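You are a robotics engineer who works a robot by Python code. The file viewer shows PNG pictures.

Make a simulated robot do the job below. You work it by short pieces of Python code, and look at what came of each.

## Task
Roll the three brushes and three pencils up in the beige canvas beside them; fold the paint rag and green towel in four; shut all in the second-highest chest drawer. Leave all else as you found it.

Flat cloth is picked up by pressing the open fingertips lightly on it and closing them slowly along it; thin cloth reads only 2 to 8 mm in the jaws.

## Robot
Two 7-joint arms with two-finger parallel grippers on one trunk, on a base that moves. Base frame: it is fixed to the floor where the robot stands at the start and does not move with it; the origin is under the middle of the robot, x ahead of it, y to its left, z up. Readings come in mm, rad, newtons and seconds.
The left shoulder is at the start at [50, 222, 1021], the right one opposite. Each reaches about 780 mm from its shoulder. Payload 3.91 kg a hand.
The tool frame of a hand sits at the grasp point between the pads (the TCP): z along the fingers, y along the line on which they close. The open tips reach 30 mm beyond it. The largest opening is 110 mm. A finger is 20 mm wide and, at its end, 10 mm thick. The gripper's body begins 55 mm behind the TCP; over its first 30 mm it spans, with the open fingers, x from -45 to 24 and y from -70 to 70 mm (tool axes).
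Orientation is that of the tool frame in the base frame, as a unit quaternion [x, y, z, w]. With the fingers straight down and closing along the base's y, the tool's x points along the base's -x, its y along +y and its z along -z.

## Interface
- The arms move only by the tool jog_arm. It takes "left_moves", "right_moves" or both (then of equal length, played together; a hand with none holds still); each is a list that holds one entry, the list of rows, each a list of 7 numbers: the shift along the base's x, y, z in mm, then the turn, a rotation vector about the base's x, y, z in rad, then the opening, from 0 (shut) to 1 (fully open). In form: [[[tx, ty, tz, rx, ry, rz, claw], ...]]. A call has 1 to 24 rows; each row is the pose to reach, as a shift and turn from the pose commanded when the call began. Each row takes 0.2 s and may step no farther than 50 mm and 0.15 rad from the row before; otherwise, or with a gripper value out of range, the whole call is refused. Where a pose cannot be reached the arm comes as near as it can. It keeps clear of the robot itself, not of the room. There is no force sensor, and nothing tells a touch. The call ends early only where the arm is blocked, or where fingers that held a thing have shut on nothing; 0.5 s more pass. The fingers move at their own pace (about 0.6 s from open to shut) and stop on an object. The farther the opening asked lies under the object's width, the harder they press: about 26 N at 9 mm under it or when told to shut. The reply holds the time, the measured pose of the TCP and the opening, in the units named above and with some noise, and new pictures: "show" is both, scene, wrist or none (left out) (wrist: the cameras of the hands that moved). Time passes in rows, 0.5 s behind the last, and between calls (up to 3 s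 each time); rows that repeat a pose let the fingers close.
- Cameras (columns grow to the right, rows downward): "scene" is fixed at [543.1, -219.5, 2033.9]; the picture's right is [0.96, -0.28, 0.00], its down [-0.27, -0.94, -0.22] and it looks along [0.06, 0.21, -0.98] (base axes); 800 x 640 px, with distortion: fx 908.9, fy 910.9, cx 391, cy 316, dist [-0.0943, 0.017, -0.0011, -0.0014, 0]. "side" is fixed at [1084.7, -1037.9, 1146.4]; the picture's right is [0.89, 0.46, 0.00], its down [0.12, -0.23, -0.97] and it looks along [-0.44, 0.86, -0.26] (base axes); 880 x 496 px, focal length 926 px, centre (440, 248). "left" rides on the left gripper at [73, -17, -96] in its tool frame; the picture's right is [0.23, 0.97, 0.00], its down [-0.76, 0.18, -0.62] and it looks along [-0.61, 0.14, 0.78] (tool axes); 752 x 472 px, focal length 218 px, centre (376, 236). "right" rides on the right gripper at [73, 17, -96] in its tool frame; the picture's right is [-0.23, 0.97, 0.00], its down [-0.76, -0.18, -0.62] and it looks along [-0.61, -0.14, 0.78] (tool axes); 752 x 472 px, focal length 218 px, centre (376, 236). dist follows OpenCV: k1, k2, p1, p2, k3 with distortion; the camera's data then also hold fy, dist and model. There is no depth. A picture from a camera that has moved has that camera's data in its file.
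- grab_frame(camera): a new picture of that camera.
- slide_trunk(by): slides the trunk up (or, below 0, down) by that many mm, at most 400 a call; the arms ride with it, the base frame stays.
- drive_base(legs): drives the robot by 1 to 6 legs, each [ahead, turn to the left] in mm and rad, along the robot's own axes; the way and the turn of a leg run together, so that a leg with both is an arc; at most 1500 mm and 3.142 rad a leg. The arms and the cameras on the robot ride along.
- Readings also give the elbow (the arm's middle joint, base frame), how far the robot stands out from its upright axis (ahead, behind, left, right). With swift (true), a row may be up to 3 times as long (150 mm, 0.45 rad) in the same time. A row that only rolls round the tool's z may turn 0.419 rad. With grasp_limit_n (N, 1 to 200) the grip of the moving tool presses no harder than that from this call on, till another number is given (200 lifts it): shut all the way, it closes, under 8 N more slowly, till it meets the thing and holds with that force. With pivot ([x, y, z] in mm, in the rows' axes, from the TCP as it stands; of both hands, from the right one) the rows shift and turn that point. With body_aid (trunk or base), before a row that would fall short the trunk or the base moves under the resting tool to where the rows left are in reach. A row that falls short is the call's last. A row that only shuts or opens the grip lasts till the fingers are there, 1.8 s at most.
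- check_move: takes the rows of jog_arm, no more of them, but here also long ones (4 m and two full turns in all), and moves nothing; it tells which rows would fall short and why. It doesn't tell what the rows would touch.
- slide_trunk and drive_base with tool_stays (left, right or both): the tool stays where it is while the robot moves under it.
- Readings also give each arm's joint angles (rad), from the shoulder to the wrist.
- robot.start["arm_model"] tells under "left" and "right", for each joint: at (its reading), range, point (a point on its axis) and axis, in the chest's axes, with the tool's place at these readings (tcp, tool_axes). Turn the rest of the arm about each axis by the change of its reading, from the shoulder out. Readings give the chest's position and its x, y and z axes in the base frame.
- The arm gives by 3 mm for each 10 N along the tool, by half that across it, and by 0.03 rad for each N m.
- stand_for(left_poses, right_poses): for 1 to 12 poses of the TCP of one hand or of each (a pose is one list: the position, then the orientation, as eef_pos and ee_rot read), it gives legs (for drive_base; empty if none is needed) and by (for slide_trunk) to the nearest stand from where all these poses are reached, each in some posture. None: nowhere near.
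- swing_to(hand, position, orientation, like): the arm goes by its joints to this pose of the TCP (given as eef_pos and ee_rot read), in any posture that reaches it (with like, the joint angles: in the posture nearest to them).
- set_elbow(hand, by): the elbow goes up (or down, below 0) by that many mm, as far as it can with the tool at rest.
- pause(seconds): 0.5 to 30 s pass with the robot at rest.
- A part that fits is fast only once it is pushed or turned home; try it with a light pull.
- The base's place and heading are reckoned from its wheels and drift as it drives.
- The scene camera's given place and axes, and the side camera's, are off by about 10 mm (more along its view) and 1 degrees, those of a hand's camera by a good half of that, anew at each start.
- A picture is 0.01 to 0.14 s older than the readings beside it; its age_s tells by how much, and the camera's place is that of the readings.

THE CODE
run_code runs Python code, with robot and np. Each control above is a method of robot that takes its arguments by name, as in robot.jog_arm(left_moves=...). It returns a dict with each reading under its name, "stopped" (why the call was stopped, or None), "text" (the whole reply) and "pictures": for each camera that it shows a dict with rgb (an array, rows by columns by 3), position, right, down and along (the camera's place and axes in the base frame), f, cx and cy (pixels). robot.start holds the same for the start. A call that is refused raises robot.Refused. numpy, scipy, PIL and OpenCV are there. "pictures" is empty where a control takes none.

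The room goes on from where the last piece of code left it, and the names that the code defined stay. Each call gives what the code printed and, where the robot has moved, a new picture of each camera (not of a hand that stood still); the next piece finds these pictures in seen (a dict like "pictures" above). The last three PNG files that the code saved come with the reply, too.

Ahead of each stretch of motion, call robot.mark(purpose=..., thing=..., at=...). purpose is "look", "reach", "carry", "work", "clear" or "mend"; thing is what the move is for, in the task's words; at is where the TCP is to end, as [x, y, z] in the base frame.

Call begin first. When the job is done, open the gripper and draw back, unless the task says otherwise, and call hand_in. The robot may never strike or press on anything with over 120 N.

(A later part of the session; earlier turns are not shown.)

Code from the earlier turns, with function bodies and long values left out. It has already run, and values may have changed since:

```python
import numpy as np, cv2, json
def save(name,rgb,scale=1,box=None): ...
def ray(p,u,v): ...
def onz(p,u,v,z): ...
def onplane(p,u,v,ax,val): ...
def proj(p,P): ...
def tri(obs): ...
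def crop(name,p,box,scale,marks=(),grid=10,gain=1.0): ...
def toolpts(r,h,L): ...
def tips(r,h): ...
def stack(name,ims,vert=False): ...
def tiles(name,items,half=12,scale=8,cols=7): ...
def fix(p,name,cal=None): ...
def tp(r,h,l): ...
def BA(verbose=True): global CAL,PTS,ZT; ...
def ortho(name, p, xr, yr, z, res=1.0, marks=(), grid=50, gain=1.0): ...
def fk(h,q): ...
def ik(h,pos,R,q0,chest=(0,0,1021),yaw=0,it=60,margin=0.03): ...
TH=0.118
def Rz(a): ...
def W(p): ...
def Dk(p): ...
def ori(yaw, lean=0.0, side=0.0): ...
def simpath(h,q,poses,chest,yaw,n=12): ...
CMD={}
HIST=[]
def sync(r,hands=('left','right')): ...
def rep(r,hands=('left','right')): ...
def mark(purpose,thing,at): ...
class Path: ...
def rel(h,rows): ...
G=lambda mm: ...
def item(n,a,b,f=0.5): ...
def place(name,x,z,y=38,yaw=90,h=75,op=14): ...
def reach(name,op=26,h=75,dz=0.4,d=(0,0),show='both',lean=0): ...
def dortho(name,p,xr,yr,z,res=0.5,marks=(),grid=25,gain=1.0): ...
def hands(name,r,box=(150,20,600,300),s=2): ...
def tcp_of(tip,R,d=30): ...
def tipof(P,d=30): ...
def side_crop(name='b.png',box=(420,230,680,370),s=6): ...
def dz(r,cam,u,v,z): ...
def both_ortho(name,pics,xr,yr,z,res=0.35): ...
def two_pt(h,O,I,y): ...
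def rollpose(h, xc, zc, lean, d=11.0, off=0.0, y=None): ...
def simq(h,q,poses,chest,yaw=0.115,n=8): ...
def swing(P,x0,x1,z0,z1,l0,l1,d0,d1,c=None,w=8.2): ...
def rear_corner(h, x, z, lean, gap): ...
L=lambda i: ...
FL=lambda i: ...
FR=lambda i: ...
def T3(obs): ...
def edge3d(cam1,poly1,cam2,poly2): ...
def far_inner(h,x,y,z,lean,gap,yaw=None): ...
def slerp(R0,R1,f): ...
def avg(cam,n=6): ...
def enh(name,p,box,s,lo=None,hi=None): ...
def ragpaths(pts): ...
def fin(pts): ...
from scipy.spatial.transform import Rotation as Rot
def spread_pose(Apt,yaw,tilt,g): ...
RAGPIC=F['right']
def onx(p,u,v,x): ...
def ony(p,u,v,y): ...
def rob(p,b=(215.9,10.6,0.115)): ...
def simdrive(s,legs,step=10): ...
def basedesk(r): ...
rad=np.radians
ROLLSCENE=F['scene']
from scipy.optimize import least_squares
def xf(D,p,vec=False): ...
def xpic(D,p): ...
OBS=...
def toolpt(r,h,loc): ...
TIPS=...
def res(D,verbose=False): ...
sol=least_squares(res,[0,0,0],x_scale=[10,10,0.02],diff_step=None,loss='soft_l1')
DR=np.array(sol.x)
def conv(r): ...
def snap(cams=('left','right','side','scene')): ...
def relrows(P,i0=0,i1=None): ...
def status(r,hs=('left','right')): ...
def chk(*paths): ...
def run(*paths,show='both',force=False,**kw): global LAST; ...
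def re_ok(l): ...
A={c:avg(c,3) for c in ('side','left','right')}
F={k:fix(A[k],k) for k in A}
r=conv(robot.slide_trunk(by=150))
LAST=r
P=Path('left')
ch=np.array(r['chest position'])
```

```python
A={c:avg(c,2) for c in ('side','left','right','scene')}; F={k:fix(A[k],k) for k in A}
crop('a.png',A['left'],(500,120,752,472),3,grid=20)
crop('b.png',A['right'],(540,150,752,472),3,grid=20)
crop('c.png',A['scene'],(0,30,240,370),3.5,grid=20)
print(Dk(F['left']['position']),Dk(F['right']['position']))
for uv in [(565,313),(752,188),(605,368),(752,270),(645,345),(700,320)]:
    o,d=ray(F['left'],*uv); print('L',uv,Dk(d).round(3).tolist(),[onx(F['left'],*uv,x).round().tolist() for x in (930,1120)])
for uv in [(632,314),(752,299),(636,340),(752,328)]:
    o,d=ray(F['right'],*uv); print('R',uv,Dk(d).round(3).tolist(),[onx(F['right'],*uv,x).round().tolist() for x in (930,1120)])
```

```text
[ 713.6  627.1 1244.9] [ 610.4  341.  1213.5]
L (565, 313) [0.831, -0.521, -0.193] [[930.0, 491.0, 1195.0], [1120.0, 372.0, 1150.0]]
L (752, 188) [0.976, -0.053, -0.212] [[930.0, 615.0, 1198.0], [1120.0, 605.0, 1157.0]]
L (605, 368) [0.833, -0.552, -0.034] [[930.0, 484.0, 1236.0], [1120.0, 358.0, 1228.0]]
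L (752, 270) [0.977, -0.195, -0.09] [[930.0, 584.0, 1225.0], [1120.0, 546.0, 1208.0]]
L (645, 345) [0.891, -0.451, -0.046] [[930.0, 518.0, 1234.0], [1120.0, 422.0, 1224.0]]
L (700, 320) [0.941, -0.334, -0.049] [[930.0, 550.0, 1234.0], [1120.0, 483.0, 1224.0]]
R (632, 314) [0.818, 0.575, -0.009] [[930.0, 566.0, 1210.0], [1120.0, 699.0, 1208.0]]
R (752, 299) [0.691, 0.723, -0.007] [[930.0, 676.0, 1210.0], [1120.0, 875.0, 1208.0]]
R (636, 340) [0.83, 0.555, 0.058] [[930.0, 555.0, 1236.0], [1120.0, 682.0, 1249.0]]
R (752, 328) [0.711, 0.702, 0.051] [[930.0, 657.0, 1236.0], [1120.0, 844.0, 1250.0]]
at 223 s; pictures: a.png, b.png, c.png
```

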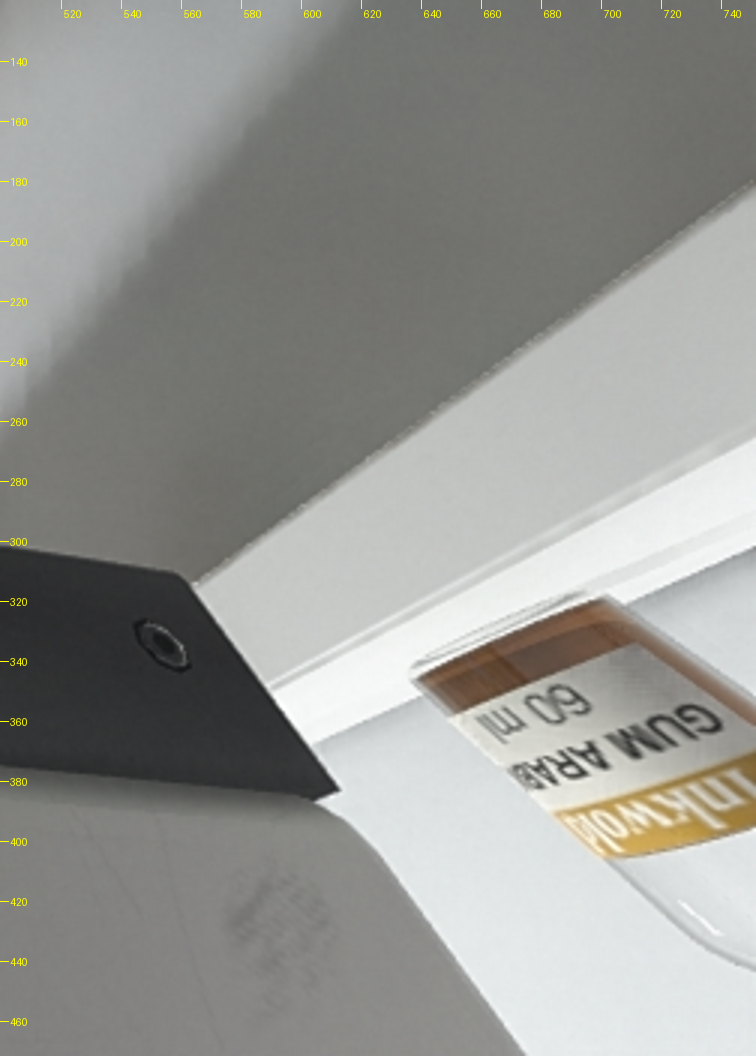

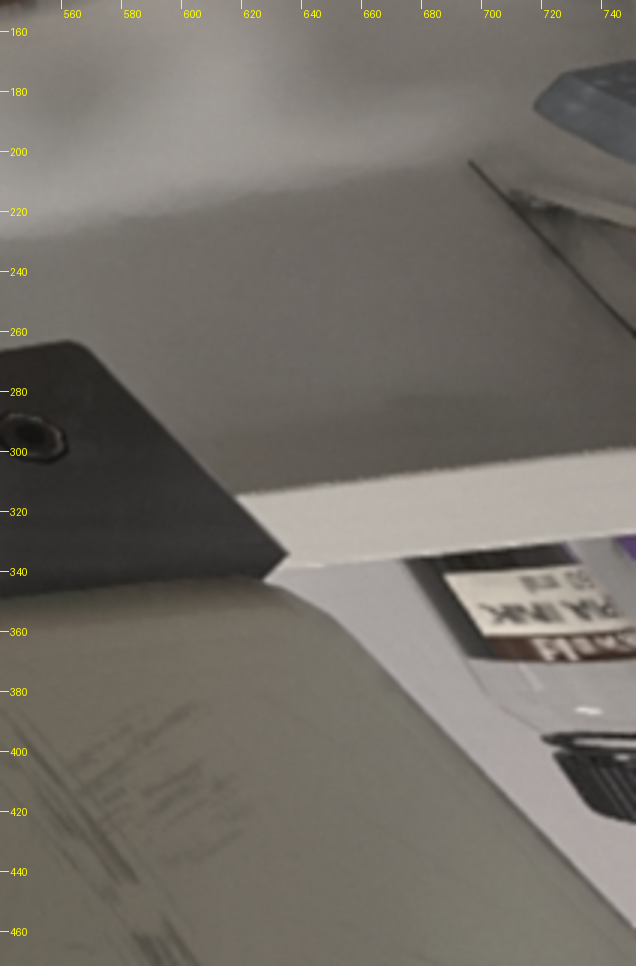

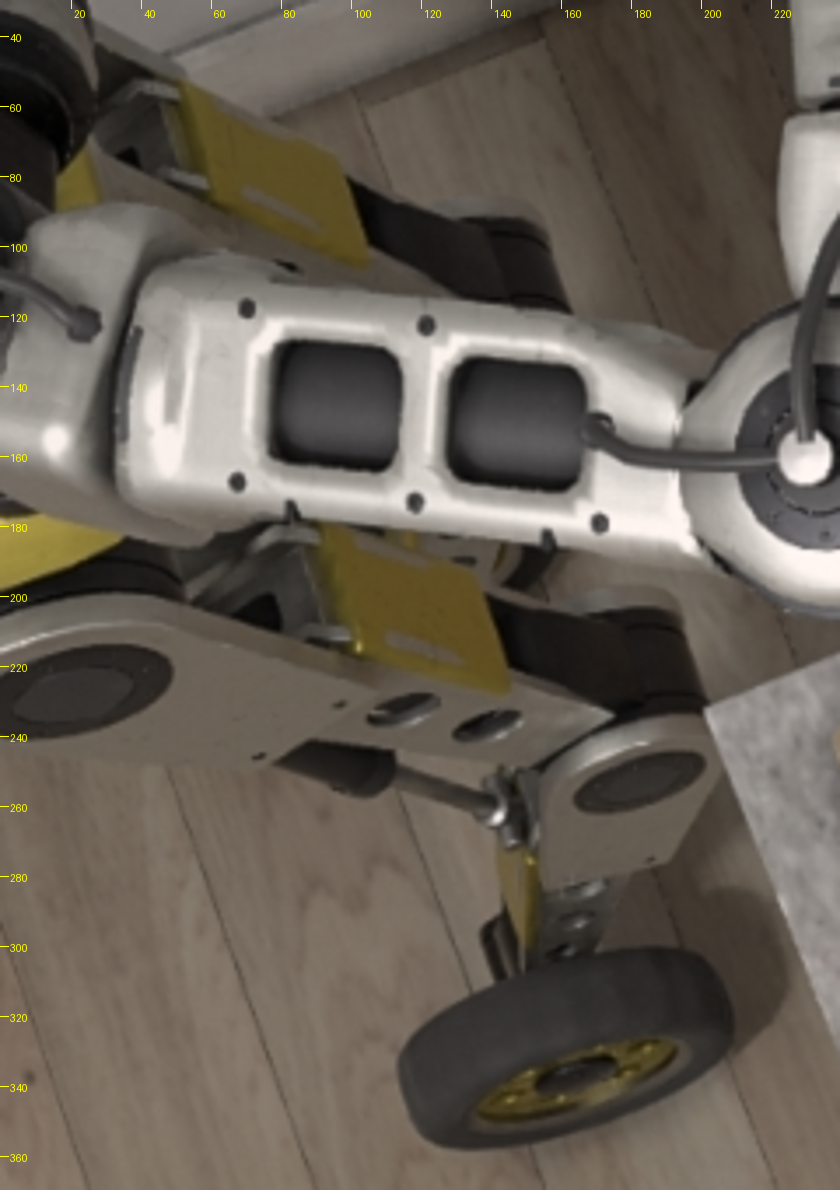

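```python
b=r['robot x, y, heading']
def onrob(p,uv,yy,b):
    o,d=ray(p,*uv); o2=rob(o,b); d2=rob(d+[b[0],b[1],0],b); t=(yy-o2[1])/d2[1]; return (o2+t*d2).round()
print('knee',onrob(F['scene'],(182,253),-160,b),'hip',onrob(F['scene'],(20,227),-170,b),'wheel',onrob(F['scene'],(164,338),-205,b))
print('hip side',onrob(F['side'],(330,193),-170,b))
X,e=tri([(F['scene'],145,227),(F['side'],392,275)]); print(rob(X,b),e)
for z in (400,450,500): print(z,rob(onz(F['scene'],206,240,z),b).round(),rob(onz(F['scene'],196,212,z),b).round(), rob(onz(F['left'],191,140,z),b).round())
P=Path('left')
way=[((725,640,1040),(-75,5)),((680,700,930),(-55,0)),((632,750,850),(-35,2)),((600,780,760),(-15,18)),((582,790,680),(-3,34)),((578,790,622),(0,40))]
for p,(yw,l) in way: P.to(np.array(p,float),ori(yw,l,0),G(62),n=4 if p[2]>700 else 3)
ch=np.array(r['chest position'])
for s in simq('left',r['left_joint angles'],[(W(p),R) for p,R,c in P.rows[1::2]],ch,yaw=b[2]): print(s[0],s[1],Dk(np.array(s[2])).round())
chk(P)
```

```text
knee [ 111. -160.  467.] hip [ -52. -170.  829.] wheel [ -24. -205.  137.]
hip side [ -53. -170.  810.]
[  84.  -179.4  676.4] [11.1, 11.1]
400 [ 154. -128.  400.] [154. -68. 400.] [ 141. -159.  400.]
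450 [ 158. -146.  450.] [158. -88. 450.] [ 160. -140.  450.]
500 [ 163. -165.  500.] [ 163. -109.  500.] [ 179. -120.  500.]
0.0 [1.87, 0.99, -1.55, 2.02, 1.68, -1.66, -0.39] [ 584.  861. 1233.]
0.1 [1.77, 1.12, -1.63, 2.07, 1.63, -1.59, -0.33] [ 559.  888. 1207.]
0.1 [1.67, 1.25, -1.7, 2.14, 1.54, -1.5, -0.21] [ 532.  909. 1188.]
0.1 [1.57, 1.35, -1.78, 2.16, 1.45, -1.39, -0.1] [ 505.  923. 1174.]
0.1 [1.48, 1.45, -1.85, 2.2, 1.32, -1.26, 0.04] [ 474.  936. 1168.]
0.1 [1.38, 1.53, -1.93, 2.21, 1.19, -1.12, 0.18] [ 450.  943. 1166.]
0.0 [1.27, 1.58, -2.05, 2.2, 0.88, -0.84, 0.48] [ 433.  946. 1166.]
0.0 [1.14, 1.55, -2.18, 2.13, 0.38, -0.62, 1.04] [ 438.  945. 1159.]
0.0 [0.87, 1.4, -2.2, 1.96, -0.43, -0.61, 1.95] [ 465.  934. 1127.]
0.0 [0.66, 1.23, -2.15, 1.76, -0.78, -0.77, 2.4] [ 481.  915. 1080.]
0.1 [0.54, 1.08, -2.13, 1.56, -0.9, -0.86, 2.61] [ 486.  894. 1040.]
check 22 rows: every row is in reach
at 223 s; pictures: scene, side
```

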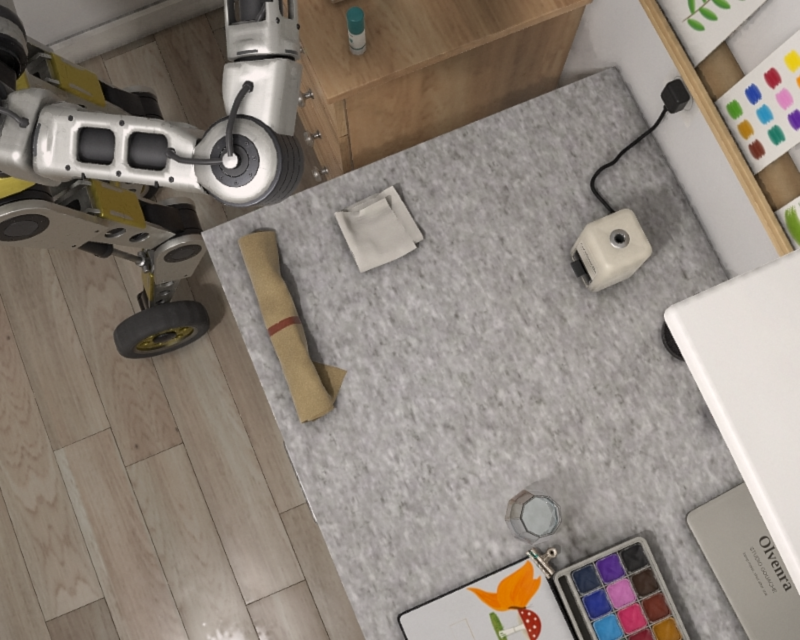

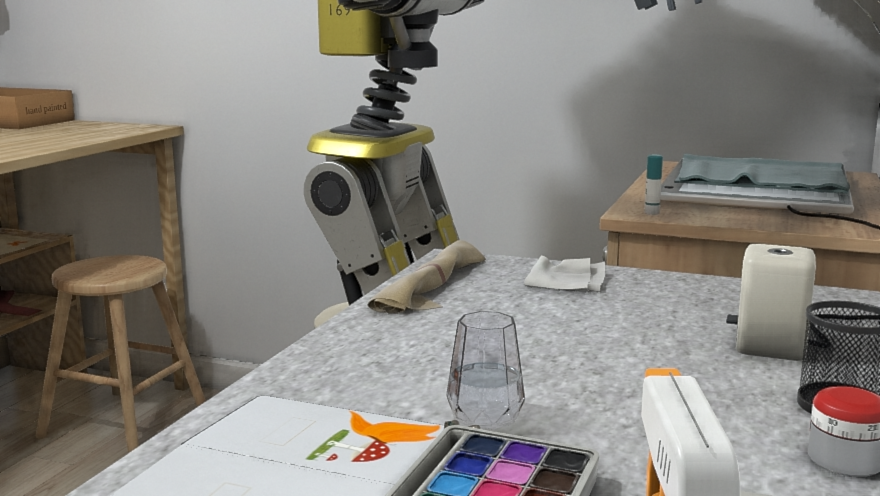

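```python
def at_pt(pt,R,loc):
    return Dk(W(np.array(pt,float))-R.apply(loc))
Rd=ori(0,10,0)
P=Path('left')
P.to(at_pt([850,660,885],Rd,[10,0,30]),Rd,G(100),n=12,via=[(770,620,1040)])
for s in simq('left',r['left_joint angles'],[(W(p),R) for p,R,c in P.rows[1::2]],ch,yaw=b[2]): print(s[0],s[1],Dk(np.array(s[2])).round())
print([p.round().tolist() for p,R,c in P.rows])
mark('reach','green towel',W(at_pt([856,660,826],Rd,[10,0,30])))
r=run(P)
F={k:fix(p,k) for k,p in r['pictures'].items()}
```

```text
0.0 [1.9, 0.91, -1.55, 1.96, 1.64, -1.64, -0.25] [ 597.  846. 1244.]
0.0 [1.83, 0.96, -1.6, 1.96, 1.56, -1.57, -0.04] [ 592.  856. 1225.]
0.1 [1.74, 0.99, -1.65, 1.91, 1.5, -1.49, 0.15] [ 590.  862. 1208.]
0.1 [1.66, 0.99, -1.68, 1.82, 1.45, -1.4, 0.34] [ 591.  861. 1193.]
0.1 [1.58, 0.97, -1.71, 1.7, 1.42, -1.32, 0.52] [ 596.  857. 1178.]
0.1 [1.5, 0.92, -1.71, 1.53, 1.42, -1.23, 0.68] [ 605.  846. 1162.]
[[751.0, 571.0, 1138.0], [756.0, 581.0, 1117.0], [763.0, 590.0, 1096.0], [770.0, 600.0, 1076.0], [778.0, 608.0, 1055.0], [787.0, 617.0, 1035.0], [797.0, 625.0, 1014.0], [807.0, 633.0, 994.0], [818.0, 640.0, 974.0], [830.0, 647.0, 955.0], [842.0, 654.0, 935.0], [855.0, 660.0, 916.0]]
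check 12 rows: every row is in reach
left desk [854.3 660.3 916.7] err [-0.3  0.3  0.4] rot 0.004 gap 100.4 q [1.48, 0.48, -1.67, 1.03, 1.47, -1.26, 0.62] elbow [ 574.  803. 1152.]
t 225.9 stopped None base [244.737, 470.745, -0.033] chest z 1179.8
at 226 s; pictures: scene, left, side
```

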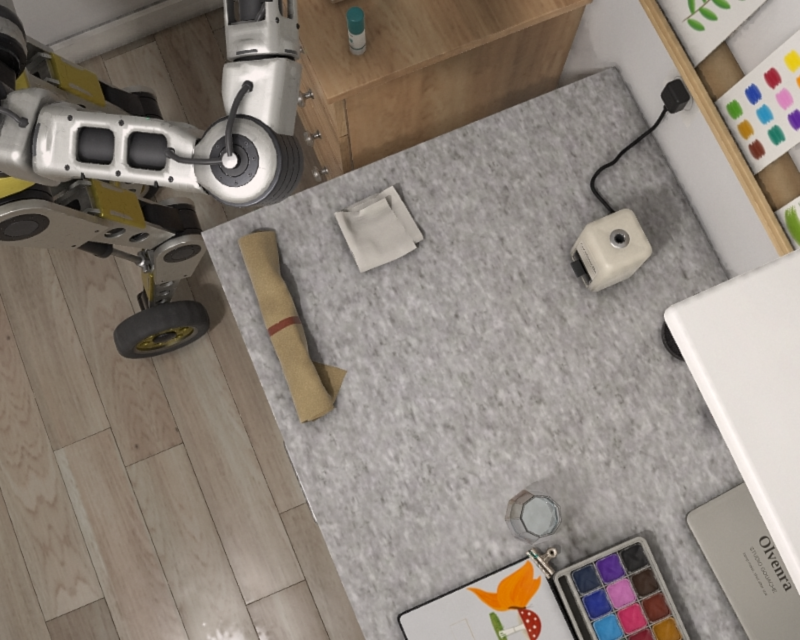

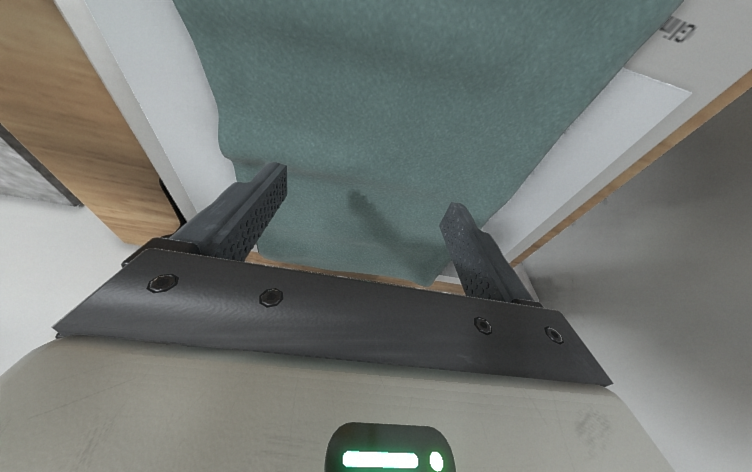

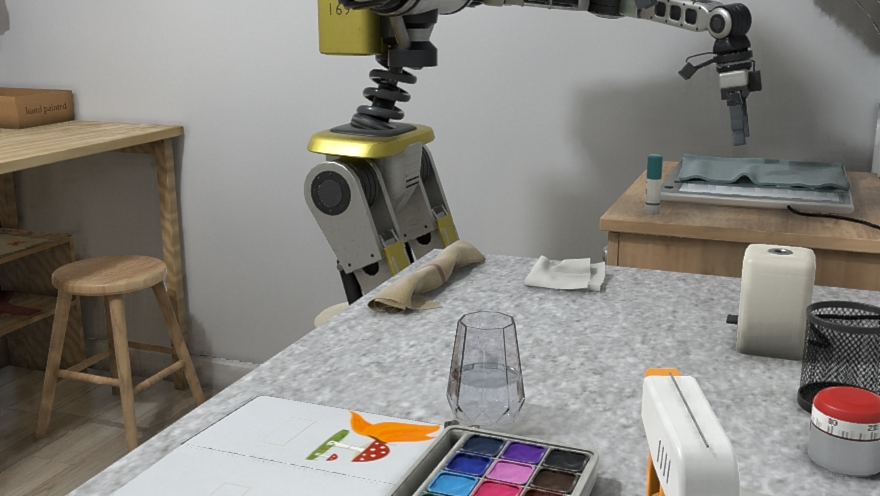

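```python
FA={k:fix(A[k],k) for k in A}
S=snap(('right',))
crop('a.png',A['left'],(300,90,480,200),6); crop('b.png',A['right'],(440,0,752,170),4,grid=20)
q=dict(F['left']); q['rgb']=np.clip((q['rgb'].astype(float)-40)*2.0,0,255).astype(np.uint8); dortho('c.png',q,(720,1080),(460,920),830,res=0.45)
print(T3([(F['left'],691,93),(FA['right'],727,2)]))
print(T3([(FA['left'],322,135),(FA['side'],668,186.5)]))
```

```text
(array([773.2, 681.8, 960.8]), [4.9, 4.9])
(array([750.2, 501.7, 823.1]), [0.9, 0.9])
at 226 s; pictures: a.png, b.png, c.png
```

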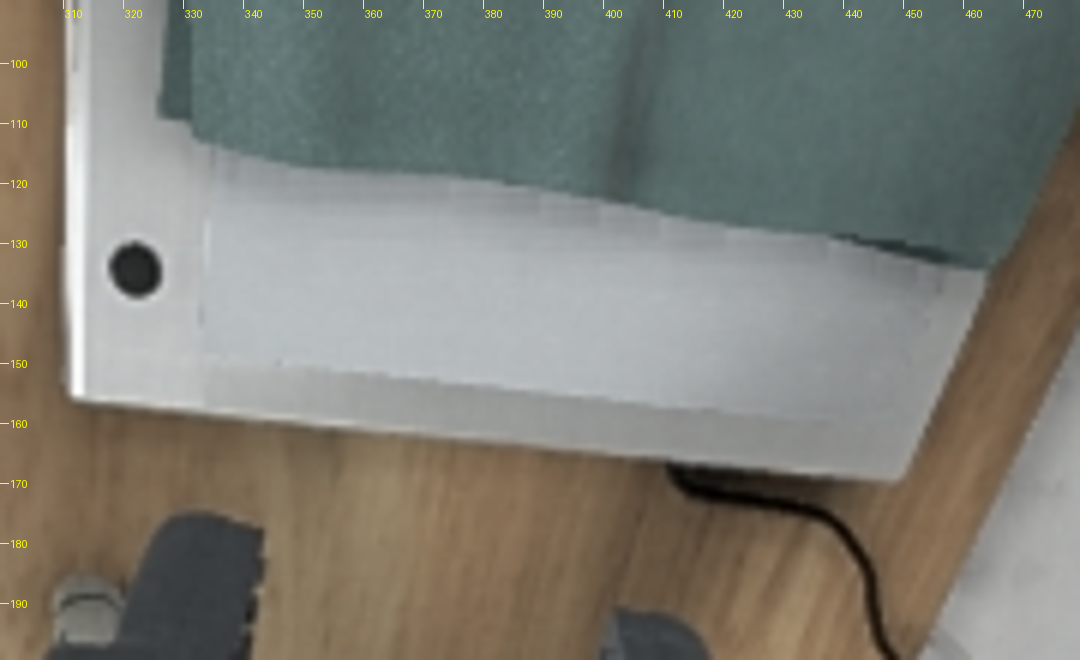

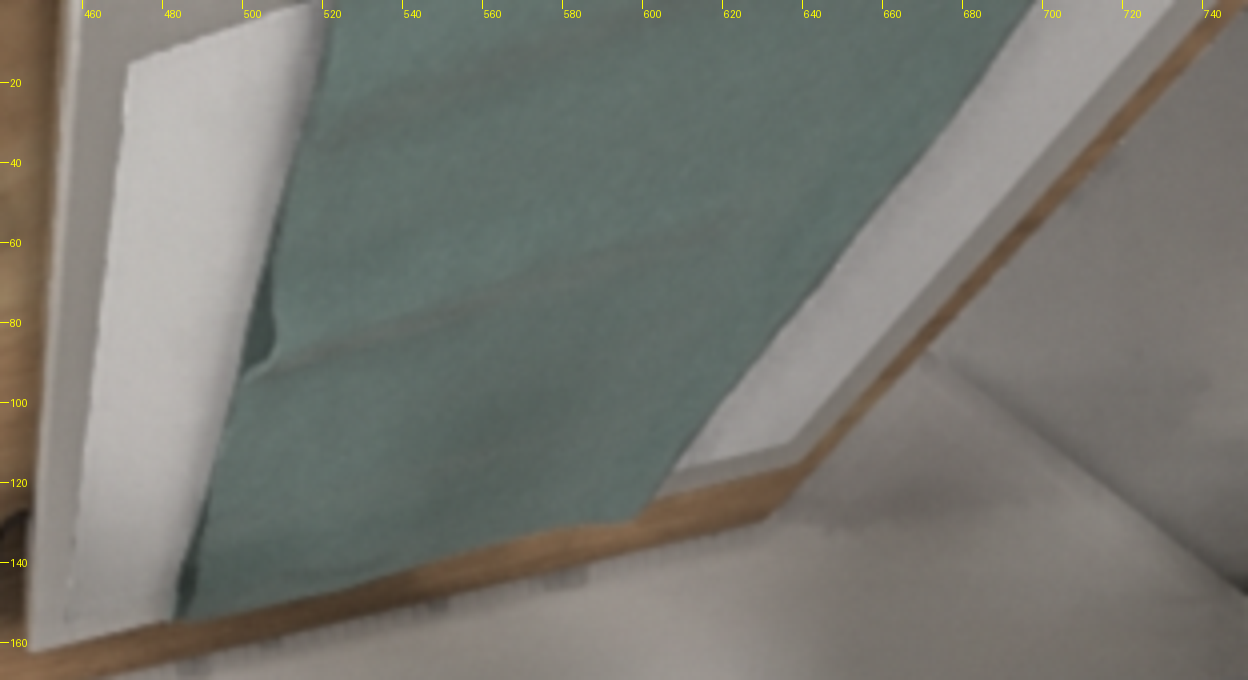

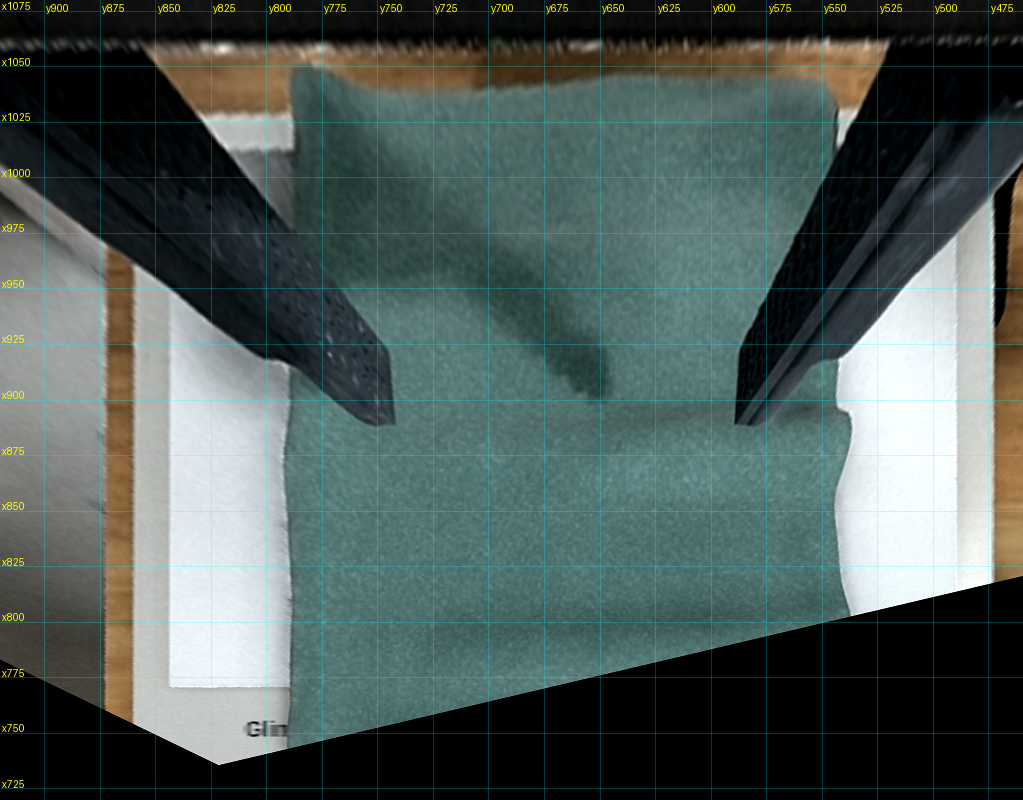

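```python
P=Path('left')
L=[10,0,30]
P.to(at_pt([856,665,842],Rd,L),n=2).to(at_pt([856,665,830],Rd,L),n=1).to(at_pt([855,665,826.0],Rd,L),n=1)
P.to(at_pt([805,665,826.0],Rd,L),n=4)
mark('work','green towel',W(at_pt([738,665,826],Rd,L)))
r=run(P)
S=snap(('side',)); crop('a.png',S['side'],(590,110,880,240),4.5,grid=20)
```

```text
check 8 rows: every row is in reach
left desk [809.4 664.4 859.6] err [-0.2 -0.6  2.3] rot 0.009 gap 100.4 q [1.39, 0.59, -1.73, 1.27, 1.37, -1.15, 0.77] elbow [ 557.  835. 1130.]
t 227.9 stopped None base [244.737, 470.745, -0.033] chest z 1179.2
at 228 s; pictures: scene, left, side, a.png
```

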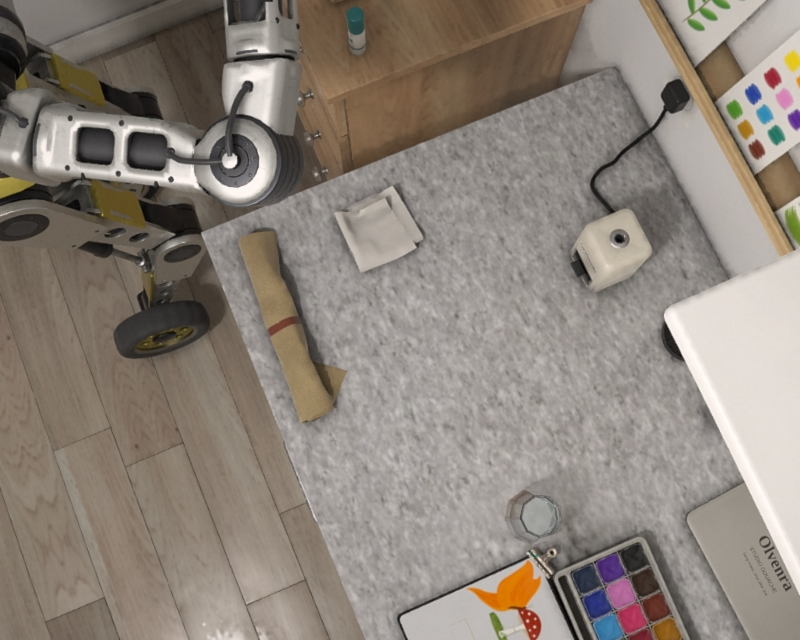

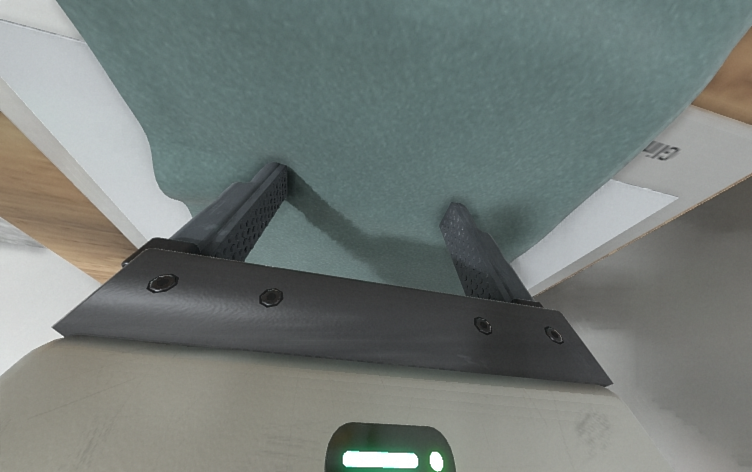

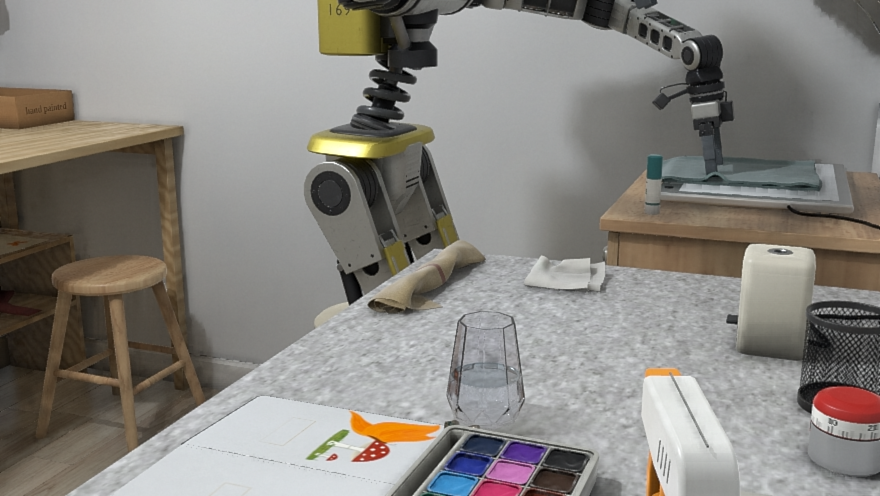

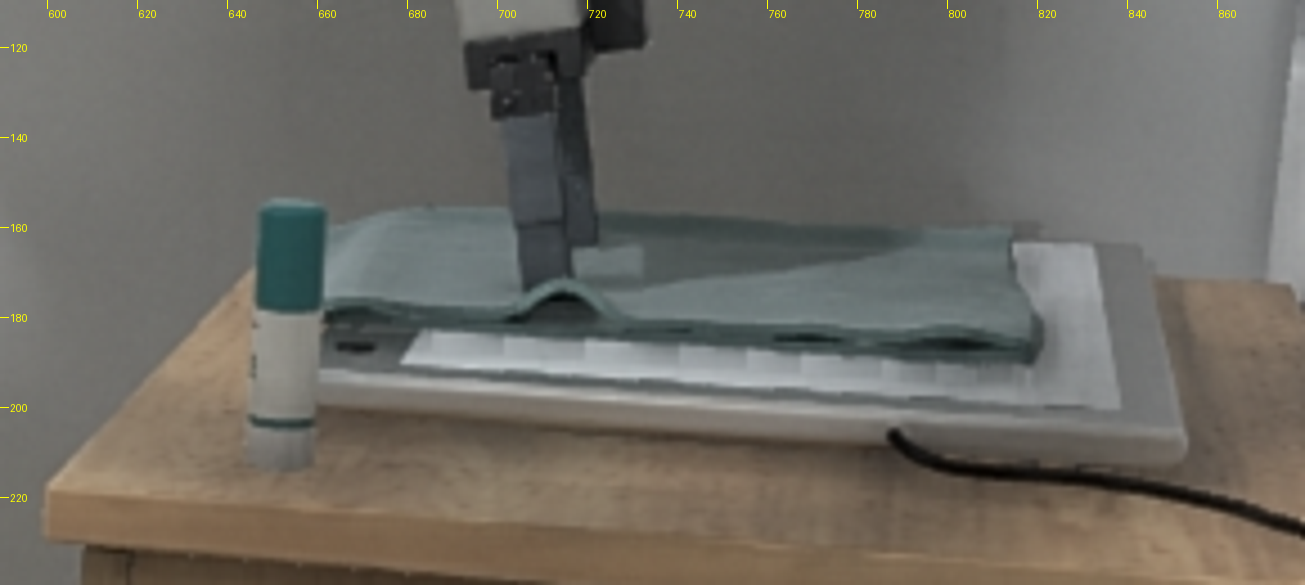

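```python
P=Path('left')
P.to(at_pt([795,665,826.7],Rd,L),n=1).to(at_pt([738,665,826.7],Rd,L),n=5)
P.to(at_pt([737,665,836],Rd,L),n=1)
mark('work','green towel',W(at_pt([738,665,826],Rd,L)))
P2=Path('left'); P2.p,P2.R,P2.c=P.p.copy(),P.R,P.c
P2.to(np.array([705,685,905.]),ori(0,8,0),G(90),n=2)
P2.to(np.array([578,790,622.]),ori(0,40,0),G(62),n=11,via=[(560,760,935),(585,785,800)])
for s in simq('left',r['left_joint angles'],[(W(p),R) for p,R,c in (P.rows+P2.rows)[1::2]],ch,yaw=b[2]): print(s[0],s[1],Dk(np.array(s[2])).round())
print([ (p+ (Rot.from_rotvec([0,0,-TH])*R).apply([0,0,30])).round().tolist() for p,R,c in P2.rows])
Rk=ori(0,40,0)
for s in simq('left',s[1],[(W(np.array([x,793,539.])),Rk) for x in (643,580,520,460,420)],ch,yaw=b[2]): print(s[0],s[1],Dk(np.array(s[2])).round())
```

```text
0.0 [1.39, 1.04, -1.79, 1.78, 1.26, -1.11, 0.86] [ 577.  873. 1145.]
0.0 [1.39, 1.09, -1.8, 1.87, 1.22, -1.12, 0.92] [ 566.  883. 1146.]
0.0 [1.38, 1.13, -1.81, 1.97, 1.17, -1.12, 0.98] [ 556.  891. 1147.]
0.0 [1.43, 1.22, -1.79, 2.07, 1.22, -1.2, 0.96] [ 536.  905. 1158.]
0.1 [1.46, 1.45, -1.79, 2.29, 1.18, -1.22, 0.95] [ 477.  934. 1168.]
1.6 [1.34, 1.74, -1.87, 2.46, 0.92, -1.03, 0.93] [ 391.  951. 1180.]
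0.0 [1.22, 1.8, -2.12, 2.4, 0.45, -0.73, 1.13] [ 372.  951. 1186.]
0.0 [1.26, 1.6, -2.46, 2.19, -0.22, -0.62, 1.76] [ 421.  948. 1163.]
0.0 [1.0, 1.27, -2.49, 1.91, -0.69, -0.79, 2.4] [ 494.  919. 1112.]
0.0 [0.72, 1.0, -2.42, 1.56, -0.84, -0.96, 2.71] [ 516.  878. 1040.]
[[728.0, 675.0, 857.0], [709.0, 685.0, 875.0], [679.0, 702.0, 880.0], [650.0, 720.0, 877.0], [625.0, 739.0, 863.0], [608.0, 754.0, 838.0], [600.0, 766.0, 806.0], [596.0, 774.0, 773.0], [595.0, 780.0, 738.0], [596.0, 784.0, 703.0], [596.0, 787.0, 669.0], [597.0, 789.0, 634.0], [597.0, 790.0, 599.0]]
0.2 [0.51, 0.75, -2.16, 0.97, -0.96, -0.68, 2.95] [508. 825. 973.]
0.1 [0.42, 0.78, -2.17, 1.07, -0.95, -0.83, 2.9] [487. 837. 970.]
0.1 [0.31, 0.78, -2.19, 1.12, -0.96, -0.96, 2.89] [465. 840. 964.]
0.1 [0.2, 0.76, -2.2, 1.11, -0.98, -1.09, 2.9] [440. 838. 953.]
0.0 [0.11, 0.72, -2.2, 1.07, -0.98, -1.16, 2.92] [420. 834. 945.]
at 228 s; pictures: none, as the robot has not moved
```

```python
def sim(P,r,every=2,q0=None):
    q=q0 if q0 is not None else r[P.h+'_joint angles']; rows=P.rows[every-1::every]
    out=simq(P.h,q,[(p,R) for p,R,c in rows],np.array(r['chest position']),yaw=r['robot x, y, heading'][2])
    for s,(p,R,c) in zip(out,rows): print(p.round(),s[0],s[1],'elbow',Dk(np.array(s[2])).round())
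    return out[-1][1]
PP=Path('left'); PP.rows=P.rows+P2.rows+[(np.array([x,793,539.]),Rk,0) for x in (620,643,610,580,550,520,490,460,440,420)]
q=sim(PP,r)
```

```text
[788. 665. 858.] 0.0 [1.39, 0.64, -1.74, 1.38, 1.34, -1.15, 0.84] elbow [ 645.  777. 1131.]
[765. 665. 858.] 0.0 [1.39, 0.7, -1.75, 1.5, 1.3, -1.16, 0.92] elbow [ 638.  792. 1133.]
[743. 665. 858.] 0.0 [1.39, 0.75, -1.77, 1.62, 1.27, -1.16, 0.99] elbow [ 630.  805. 1135.]
[723. 675. 886.] 0.0 [1.45, 0.83, -1.75, 1.73, 1.3, -1.23, 1.0] elbow [ 620.  825. 1149.]
[674. 702. 909.] 0.1 [1.49, 1.03, -1.76, 2.0, 1.25, -1.26, 1.07] elbow [ 582.  869. 1161.]
[617. 739. 892.] 0.0 [1.42, 1.28, -1.83, 2.26, 1.0, -1.16, 1.15] elbow [ 521.  914. 1159.]
[588. 766. 834.] 0.0 [1.24, 1.37, -1.94, 2.27, 0.61, -0.95, 1.29] elbow [ 491.  928. 1148.]
[581. 780. 764.] 0.0 [1.03, 1.29, -2.0, 2.1, 0.18, -0.8, 1.59] elbow [ 500.  920. 1121.]
[580. 787. 693.] 0.0 [0.8, 1.14, -1.96, 1.85, -0.23, -0.74, 1.93] elbow [ 511.  899. 1076.]
[578. 790. 622.] 0.0 [0.58, 0.95, -1.9, 1.52, -0.58, -0.73, 2.26] elbow [ 510.  868. 1019.]
[643. 793. 539.] 0.1 [0.51, 0.6, -1.81, 0.84, -0.81, -0.44, 2.57] elbow [521. 784. 953.]
[580. 793. 539.] 0.1 [0.43, 0.69, -1.83, 1.03, -0.81, -0.59, 2.54] elbow [499. 812. 958.]
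[520. 793. 539.] 0.1 [0.34, 0.75, -1.85, 1.14, -0.87, -0.72, 2.57] elbow [478. 829. 959.]
[460. 793. 539.] 0.1 [0.24, 0.77, -1.87, 1.2, -0.93, -0.85, 2.61] elbow [455. 837. 958.]
[420. 793. 539.] 0.0 [0.17, 0.77, -1.89, 1.21, -0.97, -0.93, 2.64] elbow [439. 840. 955.]
at 228 s; pictures: none, as the robot has not moved
```

```python
mark('work','green towel',W(at_pt([738,665,826],Rd,L)))
r=run(P,show='none')
mark('reach','second-highest chest drawer',W(np.array([643,793,539])))
r=run(P2)
S=snap(('side','right')); crop('a.png',S['side'],(590,110,880,240),4.5,grid=20)
crop('b.png',r['pictures']['left'],(250,60,520,280),4,grid=10)
```

```text
check 7 rows: every row is in reach
left desk [741.4 665.4 867.7] err [-0.2  0.4  0.4] rot 0.006 gap 100.4 q [1.42, 0.76, -1.78, 1.64, 1.28, -1.17, 1.0] elbow [ 531.  876. 1141.]
t 229.9 stopped None base [244.737, 470.745, -0.033] chest z 1178.8
check 13 rows: every row is in reach
left desk [578.  789.8 622.8] err [ 0.  -0.2  0.8] rot 0.003 gap 61.6 q [0.6, 0.95, -1.91, 1.52, -0.58, -0.73, 2.27] elbow [ 406.  922. 1021.]
t 233.4 stopped None base [244.737, 470.745, -0.033] chest z 1180.0
at 233 s; pictures: scene, left, side, a.png, b.png
```

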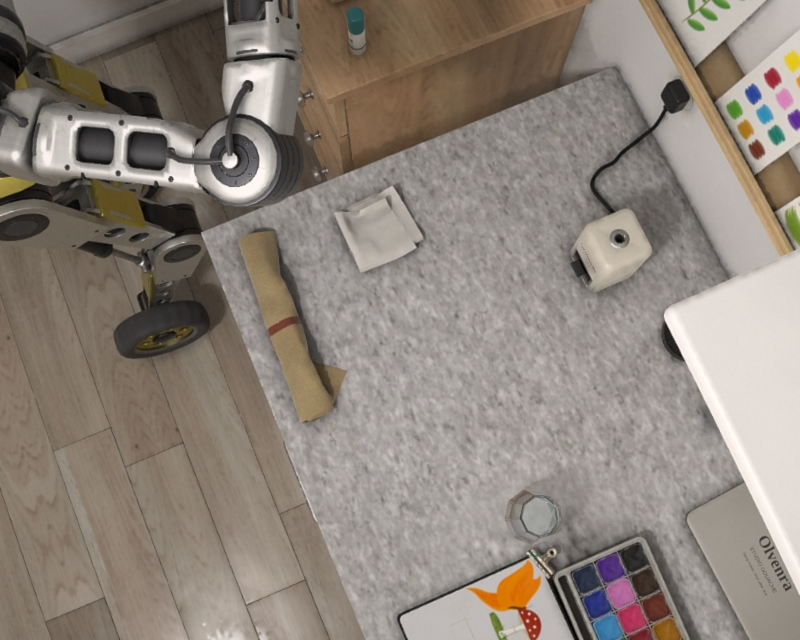

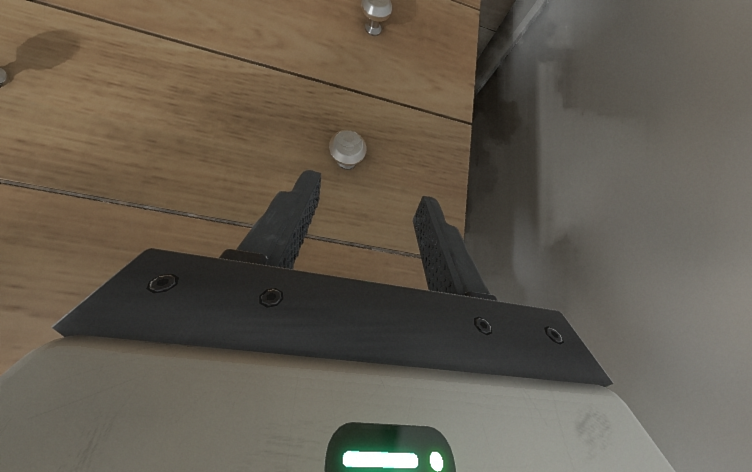

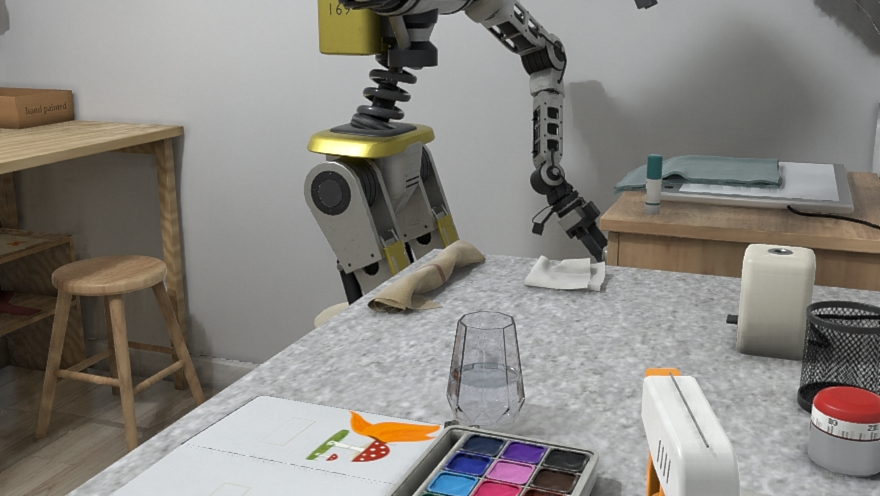

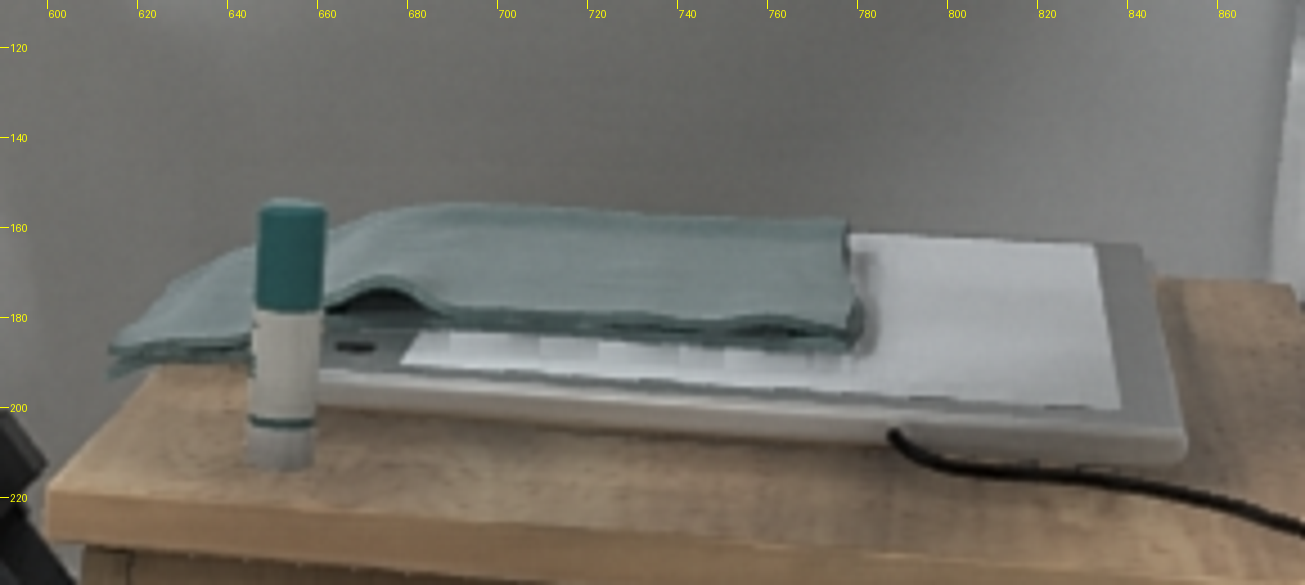

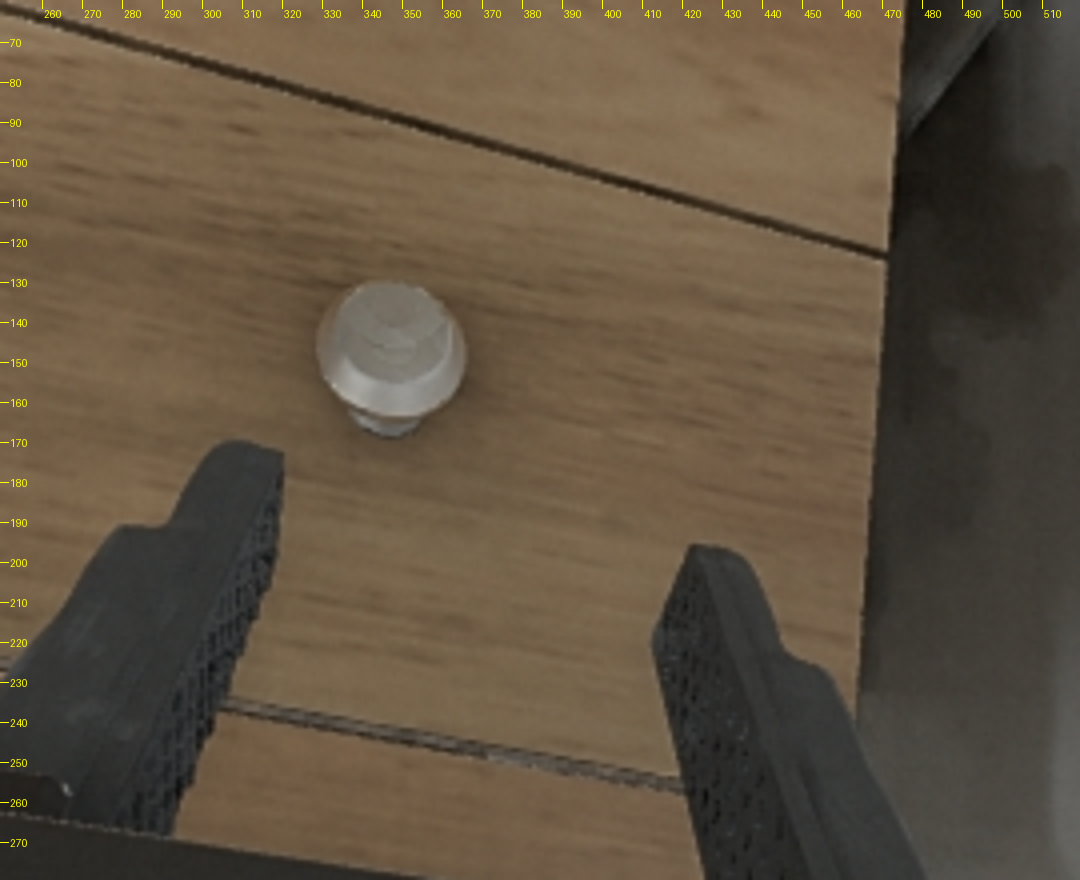

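```python
def sim(P,r,every=2,q0=None):
    q=q0 if q0 is not None else r[P.h+'_joint angles']; rows=P.rows[every-1::every]
    out=simq(P.h,q,[(p,R) for p,R,c in rows],np.array(r['chest position']),yaw=r['robot x, y, heading'][2])
    for s,(p,R,c) in zip(out,rows): print(p.round(),s[0],s[1],'elbow',s[2])
    return out[-1][1]
FL=fix(r['pictures']['left'],'left'); print(Dk(FL['position']))
print(onx(FL,347.3,146.7,656),np.linalg.norm(onx(FL,328.7,145,656)-onx(FL,366,148.5,656)))
print(T3([(FL,347.3,146.7),(RAGPIC,693,167)]))
print('k3 far',onx(FL,377,8,656), 'near knob',onx(FL,-8,75,656))
for uv in [(471,123.5),(300,77),(420,256),(0,182),(60,5)]: print(uv,onx(FL,*uv,681))
Fs=fix(robot.start['pictures']['scene'],'scene')
crop('a.png',ROLLSCENE,(240,0,370,190),6)
```

```text
[467.6 778.3 650.5]
[656.  766.1 530.7] 34.95092324602021
(array([652.5, 767.9, 537. ]), [3.7, 3.7])
k3 far [656.  767.5 355.4] near knob [656.  498.3 543.7]
(471, 123.5) [681.  905.  443.5]
(300, 77) [681.  699.9 446.4]
(420, 256) [681.  858.9 616.9]
(0, 182) [681.  504.1 618.9]
(60, 5) [681.  476.8 442.4]
at 233 s; pictures: a.png
```

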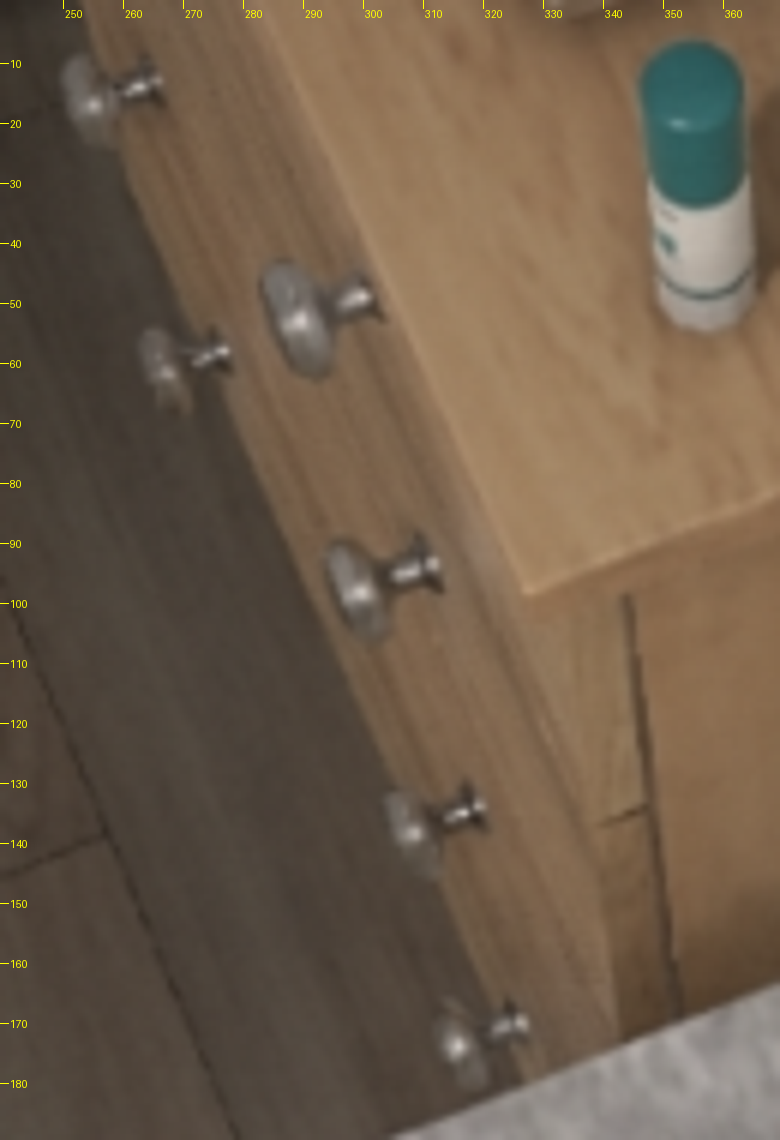

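```python
KN=np.array([656.,766.3,530.5]); LK=[1.5,0,17]
pk=at_pt(KN,Rk,LK); zt=np.array([np.sin(rad(40)),0,-np.cos(rad(40))])
P=Path('left')
P.to(pk-38*zt,Rk,G(58),n=3).to(pk,c=G(50),n=3).hold(1,0).hold(1,0)
mark('reach','second-highest chest drawer',W(pk))
r=run(P,show='wrist')
crop('a.png',r['pictures']['left'],(250,60,520,300),3,grid=20)
assert 28<r['left_finger_gap']<38
P=Path('left').to(pk+[-6,0,0],n=1).to(pk+[-45,0,0],n=3)
mark('work','second-highest chest drawer',W(pk+[-225,0,0]))
r=run(P)
```

```text
check 8 rows: every row is in reach
left desk [646.4 766.8 545.2] err [0.2 0.5 0.7] rot 0.007 gap 34.2 q [0.55, 0.58, -1.85, 0.92, -0.66, -0.5, 2.44] elbow [434. 837. 955.]
t 235.7 stopped None base [244.737, 470.745, -0.033] chest z 1179.1
check 4 rows: every row is in reach
left desk [613.5 766.6 547.7] err [12.2  0.3  3.2] rot 0.03 gap 34.2 q [0.48, 0.64, -1.82, 1.03, -0.71, -0.61, 2.44] elbow [416. 852. 956.]
t 236.9 stopped None base [244.737, 470.745, -0.033] chest z 1179.1
at 237 s; pictures: scene, left, side, a.png
```

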